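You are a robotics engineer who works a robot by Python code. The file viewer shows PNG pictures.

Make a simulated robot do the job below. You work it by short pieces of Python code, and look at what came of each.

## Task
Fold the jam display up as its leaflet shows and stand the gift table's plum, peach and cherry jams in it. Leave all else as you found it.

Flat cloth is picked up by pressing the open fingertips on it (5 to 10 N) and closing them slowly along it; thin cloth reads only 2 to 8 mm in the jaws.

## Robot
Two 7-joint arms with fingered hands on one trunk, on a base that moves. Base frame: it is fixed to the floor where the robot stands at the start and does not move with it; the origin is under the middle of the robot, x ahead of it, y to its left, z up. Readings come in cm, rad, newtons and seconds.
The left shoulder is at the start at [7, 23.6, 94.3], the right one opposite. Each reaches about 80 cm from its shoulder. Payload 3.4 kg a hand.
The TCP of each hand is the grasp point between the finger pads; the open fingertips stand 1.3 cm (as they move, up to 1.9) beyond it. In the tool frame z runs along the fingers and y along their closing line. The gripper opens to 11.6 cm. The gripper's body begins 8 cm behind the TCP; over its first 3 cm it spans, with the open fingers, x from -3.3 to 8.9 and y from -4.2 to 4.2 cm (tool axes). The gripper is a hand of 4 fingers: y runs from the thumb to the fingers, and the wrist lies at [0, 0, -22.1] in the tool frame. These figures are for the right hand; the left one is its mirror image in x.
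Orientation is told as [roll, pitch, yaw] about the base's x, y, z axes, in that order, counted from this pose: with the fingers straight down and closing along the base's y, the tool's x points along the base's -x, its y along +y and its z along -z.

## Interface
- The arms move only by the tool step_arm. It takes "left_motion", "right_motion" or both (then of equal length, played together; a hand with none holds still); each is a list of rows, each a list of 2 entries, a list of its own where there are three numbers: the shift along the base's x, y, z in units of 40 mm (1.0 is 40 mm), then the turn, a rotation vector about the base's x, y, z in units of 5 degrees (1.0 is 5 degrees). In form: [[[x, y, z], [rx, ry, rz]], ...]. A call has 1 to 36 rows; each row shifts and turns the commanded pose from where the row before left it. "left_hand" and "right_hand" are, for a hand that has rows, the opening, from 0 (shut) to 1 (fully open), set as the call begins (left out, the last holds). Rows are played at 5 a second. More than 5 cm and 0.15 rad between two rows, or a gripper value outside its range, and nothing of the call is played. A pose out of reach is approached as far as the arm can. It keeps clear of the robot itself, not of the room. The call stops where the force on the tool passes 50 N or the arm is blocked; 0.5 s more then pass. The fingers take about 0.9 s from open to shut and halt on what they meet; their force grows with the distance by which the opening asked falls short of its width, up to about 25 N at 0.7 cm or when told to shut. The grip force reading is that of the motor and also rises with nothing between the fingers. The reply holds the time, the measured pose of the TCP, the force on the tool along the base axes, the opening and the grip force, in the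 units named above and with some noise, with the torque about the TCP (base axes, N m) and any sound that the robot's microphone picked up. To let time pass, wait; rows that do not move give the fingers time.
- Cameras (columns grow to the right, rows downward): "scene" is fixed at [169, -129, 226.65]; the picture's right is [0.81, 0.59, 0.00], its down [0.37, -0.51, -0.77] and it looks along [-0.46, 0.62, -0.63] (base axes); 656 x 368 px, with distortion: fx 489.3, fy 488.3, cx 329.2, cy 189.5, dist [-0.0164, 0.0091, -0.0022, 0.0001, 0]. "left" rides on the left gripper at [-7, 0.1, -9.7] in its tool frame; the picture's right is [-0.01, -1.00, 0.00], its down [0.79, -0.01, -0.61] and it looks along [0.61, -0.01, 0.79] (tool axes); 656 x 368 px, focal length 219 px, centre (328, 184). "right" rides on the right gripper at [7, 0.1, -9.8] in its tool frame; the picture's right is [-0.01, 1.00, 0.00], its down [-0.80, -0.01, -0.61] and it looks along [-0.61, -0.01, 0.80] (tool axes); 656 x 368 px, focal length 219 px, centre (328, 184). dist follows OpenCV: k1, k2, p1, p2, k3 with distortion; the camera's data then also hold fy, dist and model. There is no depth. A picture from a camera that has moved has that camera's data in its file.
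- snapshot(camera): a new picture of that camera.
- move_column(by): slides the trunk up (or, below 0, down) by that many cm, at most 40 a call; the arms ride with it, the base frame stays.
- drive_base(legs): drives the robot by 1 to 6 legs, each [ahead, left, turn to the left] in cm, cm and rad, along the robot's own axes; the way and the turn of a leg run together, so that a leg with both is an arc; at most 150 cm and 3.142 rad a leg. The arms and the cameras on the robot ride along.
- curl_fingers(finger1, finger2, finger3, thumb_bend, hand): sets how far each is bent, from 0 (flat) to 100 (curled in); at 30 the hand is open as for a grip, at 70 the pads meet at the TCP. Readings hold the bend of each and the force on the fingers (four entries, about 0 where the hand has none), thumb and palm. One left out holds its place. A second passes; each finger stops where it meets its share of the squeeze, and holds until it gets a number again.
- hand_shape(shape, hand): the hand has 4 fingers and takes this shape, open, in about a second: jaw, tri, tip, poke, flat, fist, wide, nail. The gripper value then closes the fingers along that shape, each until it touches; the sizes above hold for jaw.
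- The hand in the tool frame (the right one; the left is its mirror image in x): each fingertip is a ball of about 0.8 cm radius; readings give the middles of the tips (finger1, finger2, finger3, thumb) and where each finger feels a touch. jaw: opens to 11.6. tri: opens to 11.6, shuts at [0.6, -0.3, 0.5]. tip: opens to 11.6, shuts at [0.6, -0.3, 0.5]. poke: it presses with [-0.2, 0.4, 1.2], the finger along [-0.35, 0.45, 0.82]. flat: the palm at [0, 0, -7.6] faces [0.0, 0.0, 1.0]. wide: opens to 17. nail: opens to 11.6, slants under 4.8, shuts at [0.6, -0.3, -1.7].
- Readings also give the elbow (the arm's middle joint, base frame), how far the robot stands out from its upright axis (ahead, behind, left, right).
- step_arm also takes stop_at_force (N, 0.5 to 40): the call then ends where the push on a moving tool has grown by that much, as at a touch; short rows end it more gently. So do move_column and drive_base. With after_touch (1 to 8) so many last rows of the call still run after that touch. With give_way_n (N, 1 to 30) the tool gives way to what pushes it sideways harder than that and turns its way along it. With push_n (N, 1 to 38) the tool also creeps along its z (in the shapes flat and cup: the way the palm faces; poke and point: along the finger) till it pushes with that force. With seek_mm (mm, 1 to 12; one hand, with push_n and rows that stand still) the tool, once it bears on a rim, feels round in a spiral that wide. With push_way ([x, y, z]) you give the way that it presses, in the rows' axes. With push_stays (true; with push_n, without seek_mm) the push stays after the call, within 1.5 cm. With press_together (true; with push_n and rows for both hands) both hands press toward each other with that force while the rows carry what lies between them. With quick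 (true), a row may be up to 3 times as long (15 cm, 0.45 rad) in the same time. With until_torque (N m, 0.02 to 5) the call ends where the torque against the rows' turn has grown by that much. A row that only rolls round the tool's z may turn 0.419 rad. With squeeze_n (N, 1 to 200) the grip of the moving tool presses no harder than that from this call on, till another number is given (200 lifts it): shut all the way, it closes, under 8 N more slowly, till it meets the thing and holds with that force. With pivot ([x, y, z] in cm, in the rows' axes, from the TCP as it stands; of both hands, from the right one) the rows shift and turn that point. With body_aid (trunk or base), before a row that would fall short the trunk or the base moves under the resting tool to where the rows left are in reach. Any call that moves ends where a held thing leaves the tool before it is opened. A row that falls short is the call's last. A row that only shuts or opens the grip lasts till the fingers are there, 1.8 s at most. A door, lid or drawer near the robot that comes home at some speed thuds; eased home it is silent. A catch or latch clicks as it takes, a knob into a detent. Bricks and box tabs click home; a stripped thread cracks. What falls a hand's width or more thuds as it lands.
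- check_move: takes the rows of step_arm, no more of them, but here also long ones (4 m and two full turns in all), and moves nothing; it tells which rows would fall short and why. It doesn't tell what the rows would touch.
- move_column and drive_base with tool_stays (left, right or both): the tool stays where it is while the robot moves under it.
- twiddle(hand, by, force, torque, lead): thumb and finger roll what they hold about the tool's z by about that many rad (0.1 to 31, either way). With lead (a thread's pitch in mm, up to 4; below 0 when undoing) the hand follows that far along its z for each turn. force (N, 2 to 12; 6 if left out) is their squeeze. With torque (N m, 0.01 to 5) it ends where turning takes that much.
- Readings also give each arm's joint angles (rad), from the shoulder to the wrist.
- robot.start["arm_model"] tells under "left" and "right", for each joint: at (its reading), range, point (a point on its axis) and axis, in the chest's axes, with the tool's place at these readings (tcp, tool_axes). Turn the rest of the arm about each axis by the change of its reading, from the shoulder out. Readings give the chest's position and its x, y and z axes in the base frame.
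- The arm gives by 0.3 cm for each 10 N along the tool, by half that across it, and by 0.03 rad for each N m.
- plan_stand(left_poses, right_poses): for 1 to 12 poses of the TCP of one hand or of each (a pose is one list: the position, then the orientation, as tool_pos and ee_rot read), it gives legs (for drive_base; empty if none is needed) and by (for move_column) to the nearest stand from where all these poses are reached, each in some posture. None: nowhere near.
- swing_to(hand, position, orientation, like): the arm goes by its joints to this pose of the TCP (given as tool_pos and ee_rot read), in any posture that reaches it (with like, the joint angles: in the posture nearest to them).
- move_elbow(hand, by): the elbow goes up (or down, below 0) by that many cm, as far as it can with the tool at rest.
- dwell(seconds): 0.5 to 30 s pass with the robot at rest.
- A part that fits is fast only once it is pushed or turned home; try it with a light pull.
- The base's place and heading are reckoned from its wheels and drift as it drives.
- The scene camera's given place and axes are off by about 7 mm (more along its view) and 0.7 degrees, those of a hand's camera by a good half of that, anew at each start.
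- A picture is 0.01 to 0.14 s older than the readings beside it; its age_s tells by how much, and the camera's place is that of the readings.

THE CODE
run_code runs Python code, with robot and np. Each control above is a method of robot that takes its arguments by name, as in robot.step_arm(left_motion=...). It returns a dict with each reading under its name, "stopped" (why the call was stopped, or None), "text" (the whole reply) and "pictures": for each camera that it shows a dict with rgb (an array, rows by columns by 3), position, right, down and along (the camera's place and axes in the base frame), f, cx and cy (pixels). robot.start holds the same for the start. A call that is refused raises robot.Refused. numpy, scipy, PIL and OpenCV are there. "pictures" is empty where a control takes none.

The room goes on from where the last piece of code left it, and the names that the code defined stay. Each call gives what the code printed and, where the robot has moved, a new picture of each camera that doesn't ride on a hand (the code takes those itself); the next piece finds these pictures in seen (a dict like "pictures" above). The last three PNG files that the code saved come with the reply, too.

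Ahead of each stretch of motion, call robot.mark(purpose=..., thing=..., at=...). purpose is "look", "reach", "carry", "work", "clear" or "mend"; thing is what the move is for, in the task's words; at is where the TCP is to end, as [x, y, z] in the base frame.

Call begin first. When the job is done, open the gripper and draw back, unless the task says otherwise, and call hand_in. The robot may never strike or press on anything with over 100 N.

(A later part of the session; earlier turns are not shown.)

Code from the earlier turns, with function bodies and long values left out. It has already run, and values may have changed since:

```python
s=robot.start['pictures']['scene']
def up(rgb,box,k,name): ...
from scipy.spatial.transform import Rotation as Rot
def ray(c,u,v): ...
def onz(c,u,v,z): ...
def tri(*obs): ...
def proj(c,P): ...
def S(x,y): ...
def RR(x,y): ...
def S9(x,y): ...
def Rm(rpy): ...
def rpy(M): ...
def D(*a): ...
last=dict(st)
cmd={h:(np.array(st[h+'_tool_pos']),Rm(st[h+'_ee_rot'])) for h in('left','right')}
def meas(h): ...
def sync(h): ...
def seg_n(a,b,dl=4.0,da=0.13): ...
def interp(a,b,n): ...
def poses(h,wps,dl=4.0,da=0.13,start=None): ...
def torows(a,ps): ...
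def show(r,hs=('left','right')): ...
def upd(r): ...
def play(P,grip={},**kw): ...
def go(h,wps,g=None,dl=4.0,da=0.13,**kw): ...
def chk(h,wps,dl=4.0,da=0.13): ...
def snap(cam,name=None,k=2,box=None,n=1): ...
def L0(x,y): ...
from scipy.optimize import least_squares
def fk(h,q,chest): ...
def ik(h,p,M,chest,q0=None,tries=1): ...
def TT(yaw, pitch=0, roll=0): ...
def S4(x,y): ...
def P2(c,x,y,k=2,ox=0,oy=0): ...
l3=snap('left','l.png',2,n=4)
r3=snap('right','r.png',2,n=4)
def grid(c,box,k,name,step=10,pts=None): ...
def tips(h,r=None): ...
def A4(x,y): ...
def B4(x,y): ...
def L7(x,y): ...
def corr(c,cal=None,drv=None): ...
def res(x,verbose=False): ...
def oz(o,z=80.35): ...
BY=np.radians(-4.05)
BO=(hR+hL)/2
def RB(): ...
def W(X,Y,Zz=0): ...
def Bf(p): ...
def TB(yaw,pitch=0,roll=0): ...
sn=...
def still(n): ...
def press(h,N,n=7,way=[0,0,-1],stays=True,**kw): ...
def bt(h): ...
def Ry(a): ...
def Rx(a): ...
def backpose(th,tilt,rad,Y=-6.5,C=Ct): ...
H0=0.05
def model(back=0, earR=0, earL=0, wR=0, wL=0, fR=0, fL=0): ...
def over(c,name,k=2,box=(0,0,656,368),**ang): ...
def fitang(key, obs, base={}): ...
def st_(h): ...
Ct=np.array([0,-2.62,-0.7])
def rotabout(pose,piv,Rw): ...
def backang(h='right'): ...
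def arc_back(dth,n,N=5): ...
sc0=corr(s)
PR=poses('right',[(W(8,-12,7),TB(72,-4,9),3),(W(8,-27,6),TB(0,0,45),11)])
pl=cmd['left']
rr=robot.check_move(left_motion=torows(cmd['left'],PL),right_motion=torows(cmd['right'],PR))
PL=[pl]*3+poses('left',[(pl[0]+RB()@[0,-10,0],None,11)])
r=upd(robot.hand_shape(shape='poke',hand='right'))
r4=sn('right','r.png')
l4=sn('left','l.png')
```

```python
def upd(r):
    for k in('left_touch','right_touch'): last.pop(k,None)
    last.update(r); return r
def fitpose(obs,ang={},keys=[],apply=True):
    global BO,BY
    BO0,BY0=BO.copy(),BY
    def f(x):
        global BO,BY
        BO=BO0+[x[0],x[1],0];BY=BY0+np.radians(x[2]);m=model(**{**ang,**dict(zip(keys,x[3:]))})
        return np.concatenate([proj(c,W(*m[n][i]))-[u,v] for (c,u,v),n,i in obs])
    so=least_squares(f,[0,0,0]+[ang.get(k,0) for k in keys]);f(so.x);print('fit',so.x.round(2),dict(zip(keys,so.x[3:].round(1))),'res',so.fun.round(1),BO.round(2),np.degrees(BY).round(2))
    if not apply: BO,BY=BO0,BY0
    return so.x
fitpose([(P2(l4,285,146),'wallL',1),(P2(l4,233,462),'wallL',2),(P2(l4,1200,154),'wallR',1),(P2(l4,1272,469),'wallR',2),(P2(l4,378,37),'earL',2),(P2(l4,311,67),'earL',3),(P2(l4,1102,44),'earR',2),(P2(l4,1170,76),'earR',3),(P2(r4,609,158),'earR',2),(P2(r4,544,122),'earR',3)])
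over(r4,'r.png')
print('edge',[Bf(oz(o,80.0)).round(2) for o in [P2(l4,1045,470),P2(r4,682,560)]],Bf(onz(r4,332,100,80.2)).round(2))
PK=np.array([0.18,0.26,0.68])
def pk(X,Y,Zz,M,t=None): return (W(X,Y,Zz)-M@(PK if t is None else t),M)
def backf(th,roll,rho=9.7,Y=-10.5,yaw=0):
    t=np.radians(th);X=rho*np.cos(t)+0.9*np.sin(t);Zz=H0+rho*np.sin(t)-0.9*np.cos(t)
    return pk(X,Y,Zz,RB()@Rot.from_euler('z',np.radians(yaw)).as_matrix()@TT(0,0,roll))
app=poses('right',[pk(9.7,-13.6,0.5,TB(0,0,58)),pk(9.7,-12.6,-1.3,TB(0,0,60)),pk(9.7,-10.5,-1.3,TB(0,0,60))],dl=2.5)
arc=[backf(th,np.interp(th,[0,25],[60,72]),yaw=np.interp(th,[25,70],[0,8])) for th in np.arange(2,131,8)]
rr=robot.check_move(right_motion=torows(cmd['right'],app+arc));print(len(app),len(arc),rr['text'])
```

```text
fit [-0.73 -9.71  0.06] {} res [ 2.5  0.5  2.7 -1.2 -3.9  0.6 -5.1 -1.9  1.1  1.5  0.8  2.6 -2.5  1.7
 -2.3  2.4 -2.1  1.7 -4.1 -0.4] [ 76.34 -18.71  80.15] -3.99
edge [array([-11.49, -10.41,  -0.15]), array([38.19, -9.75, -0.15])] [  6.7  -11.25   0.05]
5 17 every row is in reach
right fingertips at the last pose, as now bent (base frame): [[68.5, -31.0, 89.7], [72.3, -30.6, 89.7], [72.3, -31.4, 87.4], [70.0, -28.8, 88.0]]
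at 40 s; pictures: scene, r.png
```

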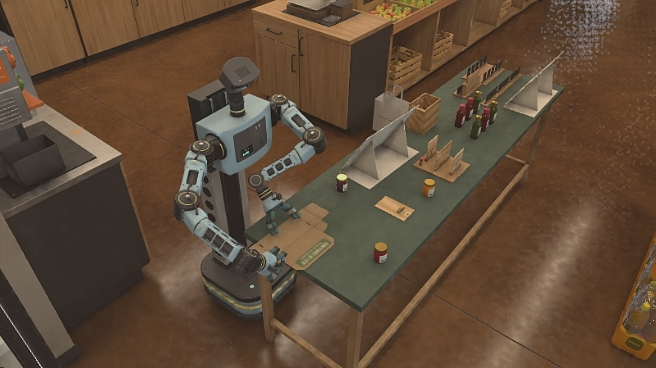

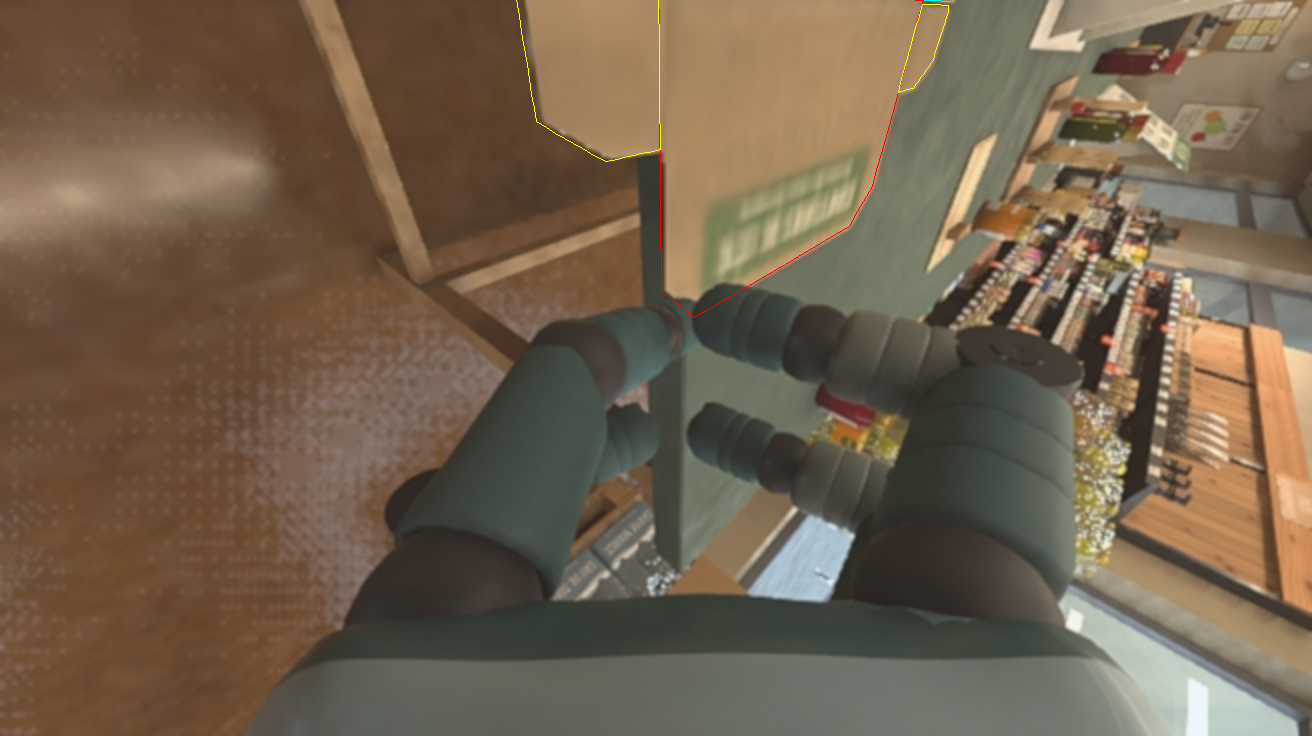

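```python
robot.mark(purpose='work',thing='jam display floor panel (hold down)',at=last['left_tool_pos'])
r=press('left',11,n=2)
app=poses('right',[pk(9.7,-13.6,0.5,TB(0,0,58)),pk(9.7,-12.6,-1.3,TB(0,0,60)),pk(9.7,-10.65,-1.3,TB(0,0,60))],dl=2.0)
robot.mark(purpose='reach',thing='back panel of the jam display',at=app[-1][0].round(1).tolist())
r=play({'right':app});st_('right')
def bkp(th): return backf(th,np.interp(th,[0,25],[60,72]),Y=np.interp(th,[0,15],[-10.65,-10.45]),yaw=np.interp(th,[25,70],[0,8]))
def rep(th):
    t=np.radians(th);F=np.array(last['right_ft_force'])@RB();print('th',th,'Ftan',round(F@[-np.sin(t),0,np.cos(t)],1),last['right_finger forces'],last.get('right_touch'),last['left_ft_force'])
if np.linalg.norm(r['right_ft_force'])<3:
    robot.mark(purpose='work',thing='back panel of the jam display',at=bkp(58)[0].round(1).tolist())
    r=play({'right':[bkp(th) for th in (2,7,13,20,27,34,42,50,58)]});rep(58);st_('right')
r4=sn('right');over(r4,'r.png',back=58);l4=sn('left');over(l4,'l.png',back=58);s4=sn('scene');over(s4,'a.png',7,(210,150,380,290),back=58)
```

```text
t 40.7 stopped None {}
left [67.63, -14.8, 82.59] [  0.1 -47.   -4. ] F [1.1, 1.4, 10.5] w 11.57 gf 0.0 ff [0.0, 5.7, 4.9, 0.1, 0.1, 0.0] q [1.473, -0.168, -1.977, 1.855, -2.51, 1.637, 0.548] el [62.51, 12.03, 108.76]
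t 42.7 stopped None {}
right [85.36, -30.75, 78.86] [59.5  0.2 -3.6] F [0.0, 1.5, -0.4] w 0.0 gf 0.1 ff [0.0, 0.1, 0.1, 0.0, 0.0, 0.0] q [1.127, 0.73, -1.543, 0.621, -0.482, 1.4, 1.178] el [56.89, -43.4, 102.65]
right ftips [[1.87, 1.2, -2.08], [-1.87, 1.3, -2.15], [-1.89, -1.2, -2.08], [0.01, -0.14, 0.57]] touch None tq [0.02, 0.01, 0.0]
right tips [[7.98, -12.58, 0.81], [11.72, -12.57, 0.91], [11.74, -13.78, -1.28], [9.82, -10.97, -1.7]] tcp [  9.83 -11.39  -1.29]
t 45.2 stopped None {}
right [81.62, -30.21, 87.85] [71.6  0.1  1.7] F [1.9, -1.0, -1.3] w 0.0 gf 0.0 ff [0.0, 0.0, 0.0, 0.0, 1.6, 0.0] q [1.182, 0.941, -1.52, 0.93, -0.344, 1.499, 1.229] el [53.71, -47.93, 105.31]
th 58 Ftan -2.4 [0.0, 0.0, 0.0, 0.0, 1.6, 0.0] [None, None, None, [0.56, 0.51, 0.08]] [-4.9, 1.2, 12.9]
right ftips [[1.87, 1.2, -2.08], [-1.87, 1.3, -2.15], [-1.89, -1.2, -2.08], [0.09, 0.11, 0.63]] touch [None, None, None, [0.56, 0.51, 0.08]] tq [-0.02, 0.02, 0.0]
right tips [[4.36, -12.88, 9.5], [8.09, -12.55, 9.61], [8.18, -13.26, 7.22], [5.91, -10.49, 7.61]] tcp [  6.06 -11.11   7.7 ]
at 45 s; pictures: scene, r.png, l.png, a.png
```

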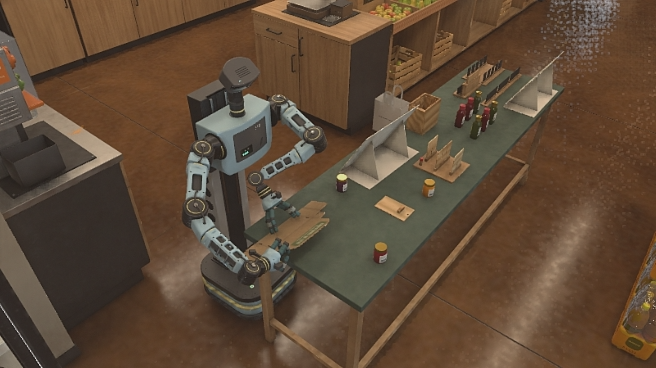

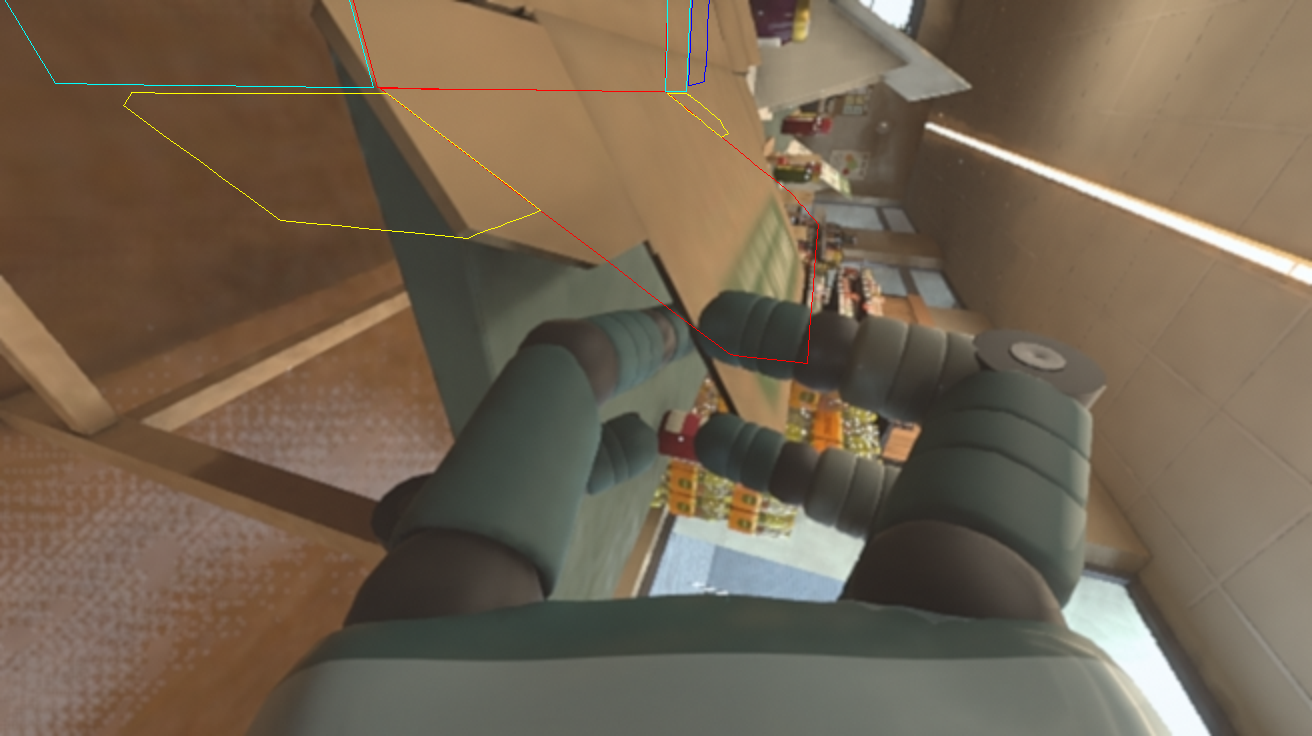

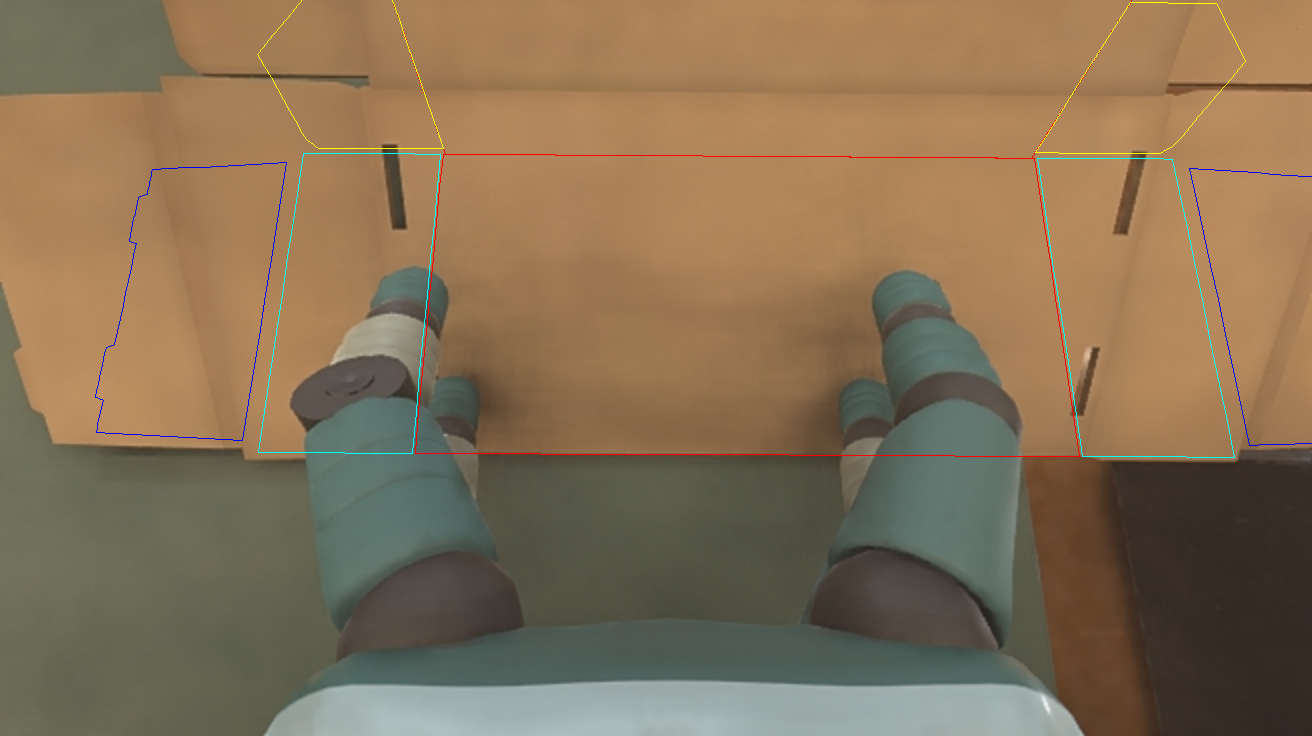

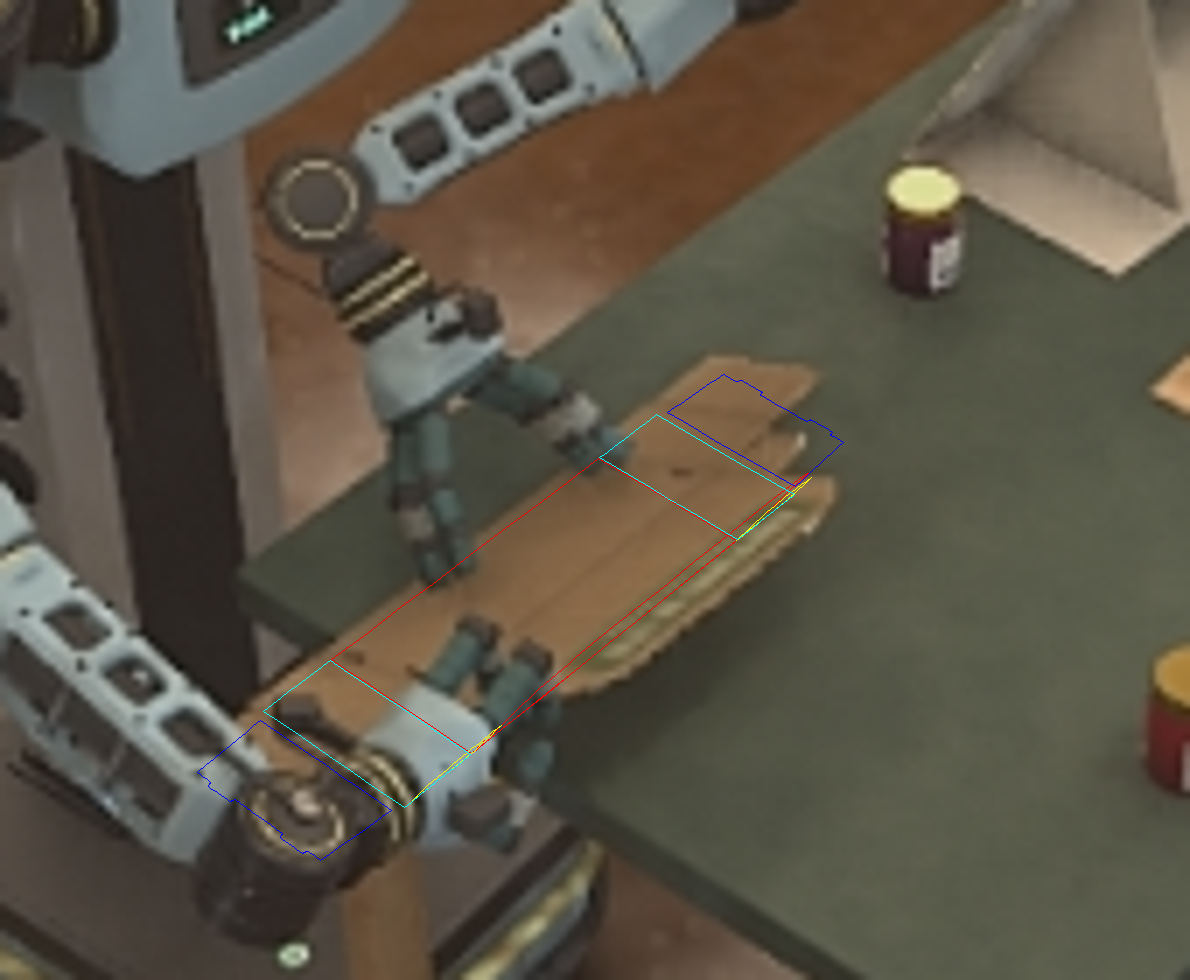

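```python
robot.mark(purpose='work',thing='jam display floor panel (hold down)',at=W(-8.9,3.3,2.4).round(1).tolist())
r=press('left',19,n=5)
r=press('left',26,n=6);show(r);rep(58);st_('left');st_('right')
r4=sn('right');over(r4,'r.png',back=58);l4=sn('left');over(l4,'l.png',back=58)
```

```text
t 46.9 stopped None {}
left [67.59, -14.83, 83.38] [  0.2 -46.9  -4. ] F [-4.6, 0.5, 21.3] w 11.6 gf 0.1 ff [0.0, 10.8, 9.8, 0.0, 0.0, 0.0] q [1.485, -0.162, -1.957, 1.871, -2.494, 1.646, 0.538] el [62.63, 12.67, 108.71]
t 48.5 stopped None {}
left [67.61, -14.84, 83.34] [ -0.2 -46.9  -4. ] F [-1.5, 0.9, 25.9] w 11.56 gf 0.1 ff [0.0, 12.2, 12.5, 0.0, 0.1, 0.0] q [1.485, -0.162, -1.958, 1.873, -2.498, 1.642, 0.539] el [62.82, 12.63, 108.72]
t 48.5 stopped None {}
left [67.61, -14.84, 83.34] [ -0.2 -46.9  -4. ] F [-1.5, 0.9, 25.9] w 11.56 gf 0.1 ff [0.0, 12.2, 12.5, 0.0, 0.1, 0.0] q [1.485, -0.162, -1.958, 1.873, -2.498, 1.642, 0.539] el [62.82, 12.63, 108.72]
right [81.6, -30.2, 87.84] [71.6  0.2  1.8] F [1.7, -1.1, -2.0] w 0.0 gf 0.1 ff [0.0, 0.0, 0.1, 0.0, 2.7, 0.0] q [1.18, 0.937, -1.518, 0.923, -0.342, 1.503, 1.225] el [53.68, -48.07, 105.41]
th 58 Ftan -2.6 [0.0, 0.0, 0.1, 0.0, 2.7, 0.0] [None, None, None, [0.62, 0.43, 0.2]] [-1.5, 0.9, 25.9]
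left ftips [[-1.88, 6.62, 0.46], [1.92, 6.63, 0.5], [1.88, -6.54, 0.43], [-1.91, -6.58, 0.49]] touch [None, [2.25, 7.32, 1.04], [2.36, -7.24, 1.0], None] tq [0.08, 0.26, -0.14]
left tips [[-7.35, 9.87, 4.24], [-9.92, 9.88, 1.43], [-9.96, -3.29, 1.54], [-7.33, -3.33, 4.26]] tcp [-8.98  3.25  3.19]
right ftips [[1.87, 1.2, -2.08], [-1.87, 1.3, -2.15], [-1.89, -1.2, -2.08], [0.08, -0.03, 0.62]] touch [None, None, None, [0.62, 0.43, 0.2]] tq [-0.01, 0.01, -0.02]
right tips [[4.35, -12.88, 9.49], [8.07, -12.53, 9.6], [8.16, -13.25, 7.2], [5.9, -10.53, 7.47]] tcp [  6.04 -11.1    7.69]
at 49 s; pictures: scene, r.png, l.png
```

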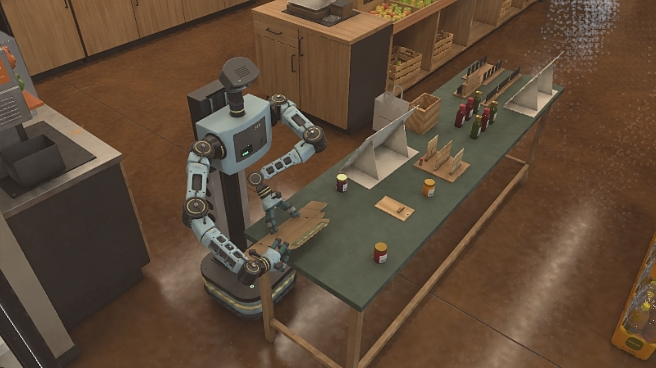

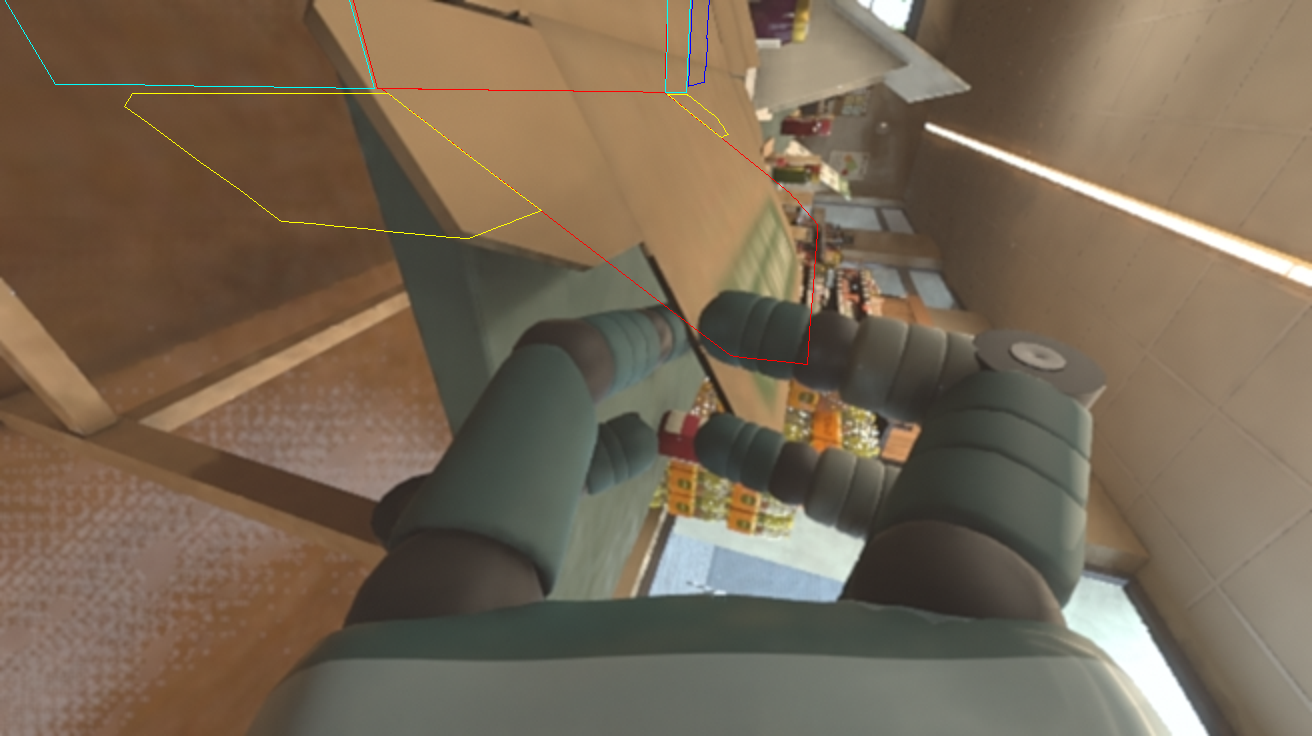

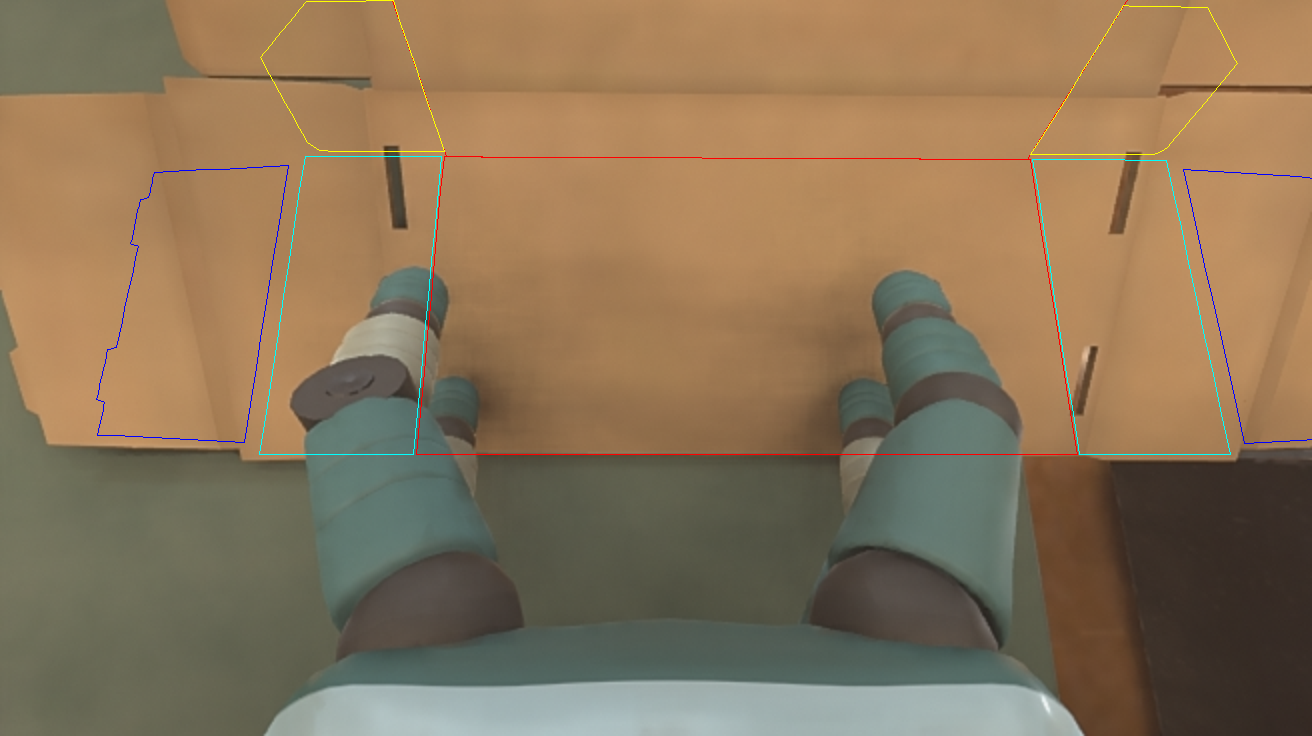

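```python
robot.mark(purpose='mend',thing='back panel of the jam display (let down)',at=bkp(-1)[0].round(1).tolist())
r=play({'right':[bkp(th) for th in (50,40,30,20,12,5,-1)]});rep(0);sync('left');st_('left')
l4=sn('left');over(l4,'l.png');r4=sn('right');over(r4,'r.png')
```

```text
t 51.5 stopped None {}
right [85.34, -30.59, 79.02] [59.8  0.2 -3.9] F [0.6, 0.2, 0.4] w 0.0 gf 0.0 ff [0.0, 0.0, 0.1, 0.0, 0.0, 0.0] q [1.14, 0.73, -1.578, 0.625, -0.449, 1.393, 1.173] el [56.76, -43.56, 103.02]
th 0 Ftan 0.4 [0.0, 0.0, 0.1, 0.0, 0.0, 0.0] None [2.7, 1.0, 26.1]
left ftips [[-1.88, 6.62, 0.46], [1.92, 6.63, 0.5], [1.87, -6.67, 0.45], [-1.91, -6.58, 0.49]] touch [None, [2.29, 7.28, 0.99], [2.26, -7.34, 1.01], None] tq [0.15, 0.16, -0.04]
left tips [[-7.23, 9.94, 3.55], [-9.78, 9.95, 0.73], [-9.79, -3.35, 0.8], [-7.19, -3.26, 3.55]] tcp [-8.85  3.32  2.48]
at 52 s; pictures: scene, l.png, r.png
```

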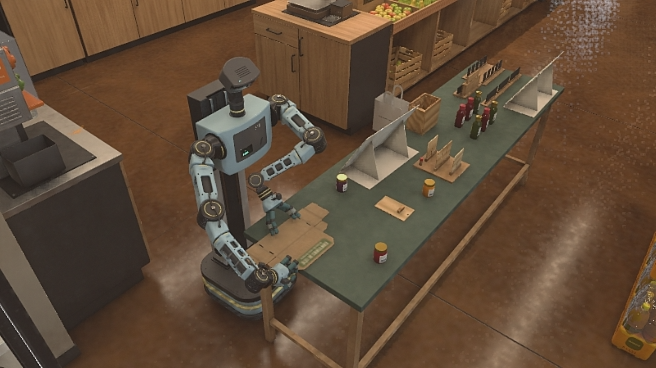

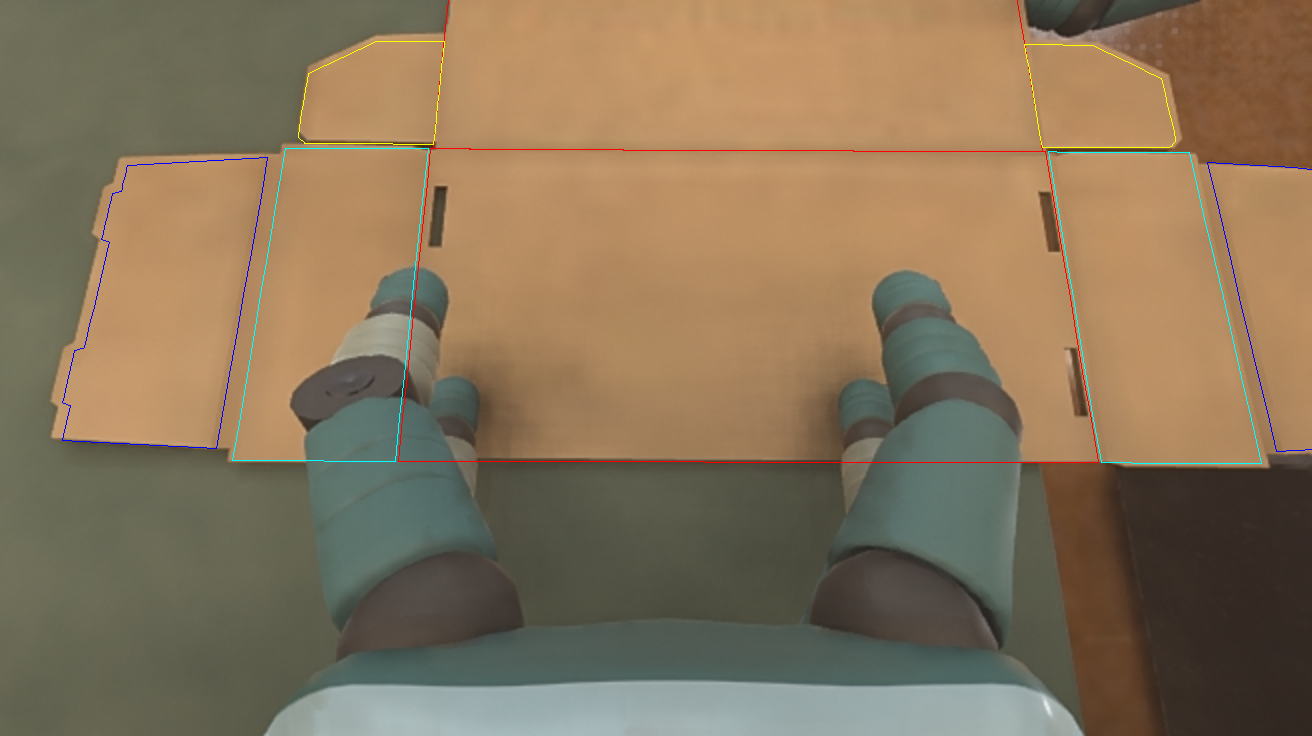

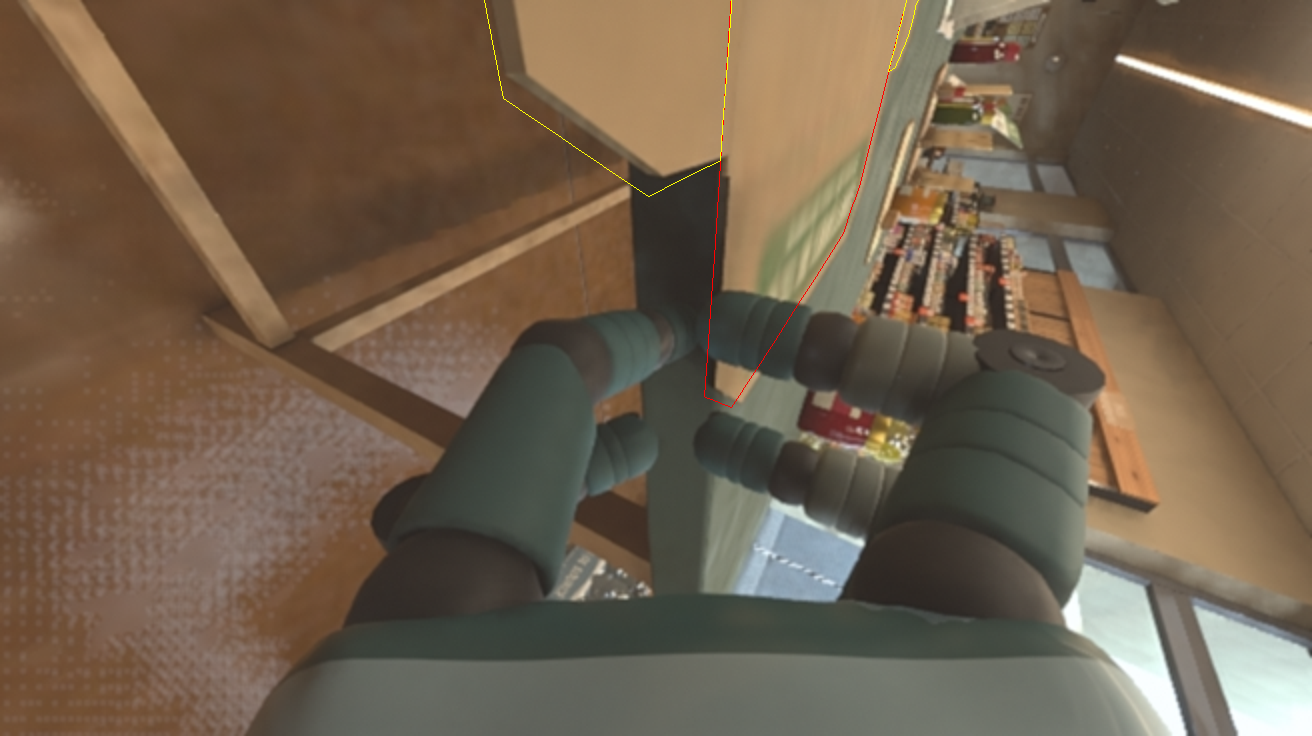

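```python
robot.mark(purpose='mend',thing='jam display floor panel (hold down)',at=W(-5.6,3.3,2.6).round(1).tolist())
r=go('left',[(W(-8.6,3.3,4.2),TB(0,-49),1),(W(-5.6,3.3,4.2),TB(0,-55),2),(W(-5.6,3.3,3.4),None,1)]);sync('left');bt('left')
r=press('left',24,n=5);bt('left')
robot.mark(purpose='work',thing='back panel of the jam display',at=bkp(34)[0].round(1).tolist())
r=play({'right':[bkp(th) for th in (3,8,14,20,27,34)]});rep(34);st_('right');bt('left')
l4=sn('left');over(l4,'l.png',back=34);r4=sn('right');over(r4,'r.png',back=34)
```

```text
t 52.8 stopped None {}
left [71.18, -15.04, 82.86] [  0.3 -55.1  -4.2] F [0.4, -1.0, 1.9] w 11.59 gf 0.1 ff [0.0, 0.3, 1.6, 0.1, 0.1, 0.1] q [1.494, -0.195, -2.049, 1.789, -2.616, 1.623, 0.576] el [62.43, 11.84, 108.98]
left tips [[-3.96, 9.92, 4.01], [-6.12, 9.92, 0.88], [-6.0, -3.25, 0.79], [-3.9, -3.28, 3.97]] tcp [-5.41  3.3   2.71]
t 54.1 stopped None {}
left [71.07, -15.28, 82.82] [ -0.2 -55.4  -3.7] F [2.2, 0.3, 25.2] w 11.59 gf 0.1 ff [0.1, 12.5, 12.9, 0.0, 0.0, 0.0] q [1.489, -0.195, -2.056, 1.782, -2.628, 1.618, 0.581] el [62.77, 11.89, 108.72]
left tips [[-4.07, 9.68, 3.94], [-6.3, 9.68, 0.85], [-6.08, -3.51, 0.79], [-4.0, -3.52, 3.98]] tcp [-5.5   3.05  2.67]
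t 56.0 stopped None {}
right [84.24, -30.3, 84.56] [71.6  0.  -2.4] F [-0.3, -2.1, -4.6] w 0.0 gf 0.1 ff [0.0, 0.0, 0.1, 0.0, 3.4, 0.0] q [1.124, 0.803, -1.487, 0.696, -0.339, 1.511, 1.178] el [55.66, -45.02, 103.32]
th 34 Ftan -3.7 [0.0, 0.0, 0.1, 0.0, 3.4, 0.0] [None, None, None, [0.81, 0.11, -0.11]] [1.1, 2.8, 25.1]
right ftips [[1.87, 1.2, -2.08], [-1.87, 1.3, -2.15], [-1.89, -1.2, -2.08], [0.04, -0.18, 0.74]] touch [None, None, None, [0.81, 0.11, -0.11]] tq [0.02, -0.06, 0.0]
right tips [[6.86, -12.66, 6.21], [10.6, -12.59, 6.32], [10.64, -13.32, 3.93], [8.63, -10.37, 4.01]] tcp [  8.68 -11.02   4.41]
left tips [[-4.07, 9.68, 3.96], [-6.22, 9.67, 0.8], [-6.17, -3.56, 0.82], [-4.0, -3.52, 3.98]] tcp [-5.5   3.06  2.68]
at 56 s; pictures: scene, l.png, r.png
```

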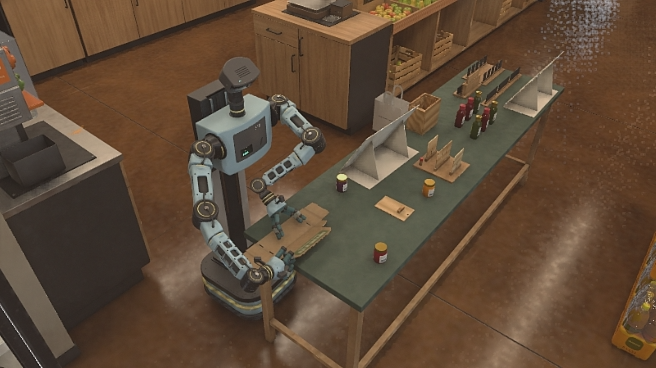

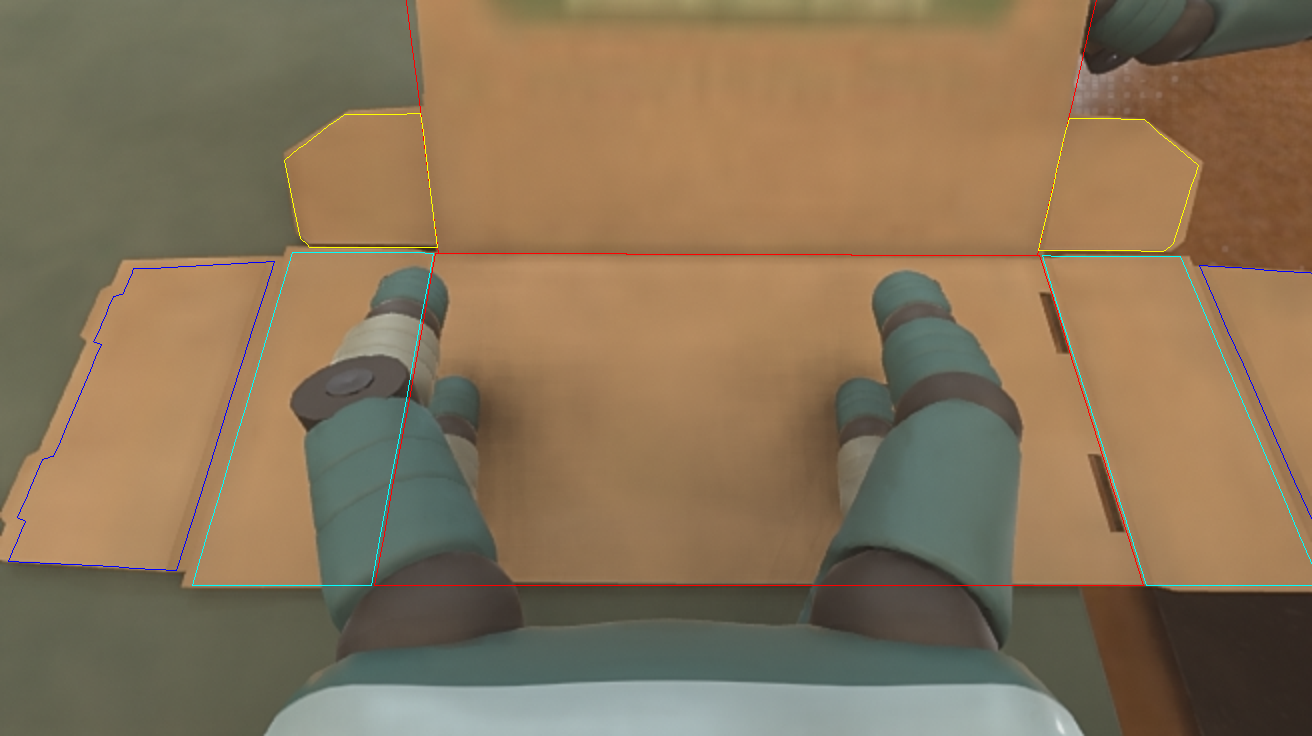

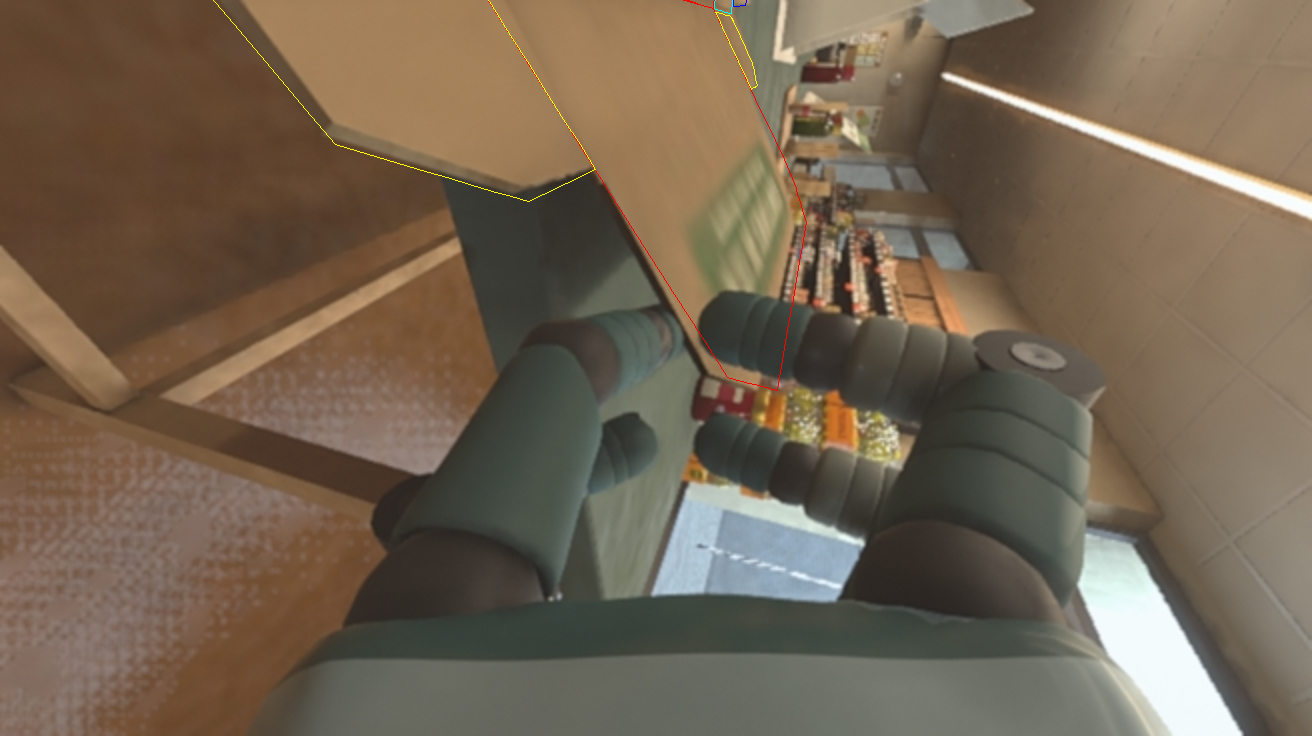

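```python
robot.mark(purpose='work',thing='back panel of the jam display',at=bkp(112)[0].round(1).tolist())
r=play({'right':[bkp(th) for th in (41,49,57,65,73,81)]});rep(81)
if r['right_finger forces'][4]>1 and np.linalg.norm(r['right_ft_force'])<10:
    r=play({'right':[bkp(th) for th in (88,96,104,112)]});rep(112)
st_('right');bt('left')
l4=sn('left');over(l4,'l.png',back=110);r4=sn('right');over(r4,'r.png',back=110);s4=sn('scene');over(s4,'a.png',7,(210,150,380,290),back=110)
```

```text
t 57.9 stopped None {}
right [78.32, -29.86, 89.36] [71.8 -0.1  4.1] F [3.0, -0.5, -1.3] w 0.0 gf 0.1 ff [0.0, 0.0, 0.0, 0.0, 2.7, 0.0] q [1.161, 1.08, -1.48, 1.159, -0.367, 1.457, 1.264] el [50.85, -50.52, 106.19]
th 81 Ftan -3.2 [0.0, 0.0, 0.0, 0.0, 2.7, 0.0] [None, None, None, [1.09, -0.1, -0.26]] [0.7, 2.3, 24.7]
t 59.4 stopped None {}
right [73.0, -29.49, 89.27] [71.8 -0.1  4.1] F [2.6, -1.2, -0.1] w 0.0 gf 0.0 ff [0.1, 0.0, 0.0, 0.0, 2.2, 0.0] q [1.101, 1.278, -1.478, 1.452, -0.354, 1.351, 1.246] el [46.01, -52.96, 107.76]
th 112 Ftan -2.4 [0.1, 0.0, 0.0, 0.0, 2.2, 0.0] [None, None, None, [1.13, -0.59, 0.08]] [1.7, 0.9, 24.1]
right ftips [[1.87, 1.2, -2.08], [-1.87, 1.3, -2.15], [-1.89, -1.2, -2.08], [0.09, 0.08, 0.6]] touch [None, None, None, [1.13, -0.59, 0.08]] tq [-0.03, 0.03, 0.05]
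right tips [[-4.21, -12.84, 10.91], [-0.51, -12.35, 11.03], [-0.38, -13.05, 8.63], [-2.76, -10.41, 9.01]] tcp [ -2.59 -10.99   9.12]
left tips [[-4.06, 9.65, 3.93], [-6.21, 9.64, 0.78], [-6.24, -3.7, 0.84], [-4.03, -3.55, 3.92]] tcp [-5.52  3.03  2.64]
at 59 s; pictures: scene, l.png, r.png, a.png
```

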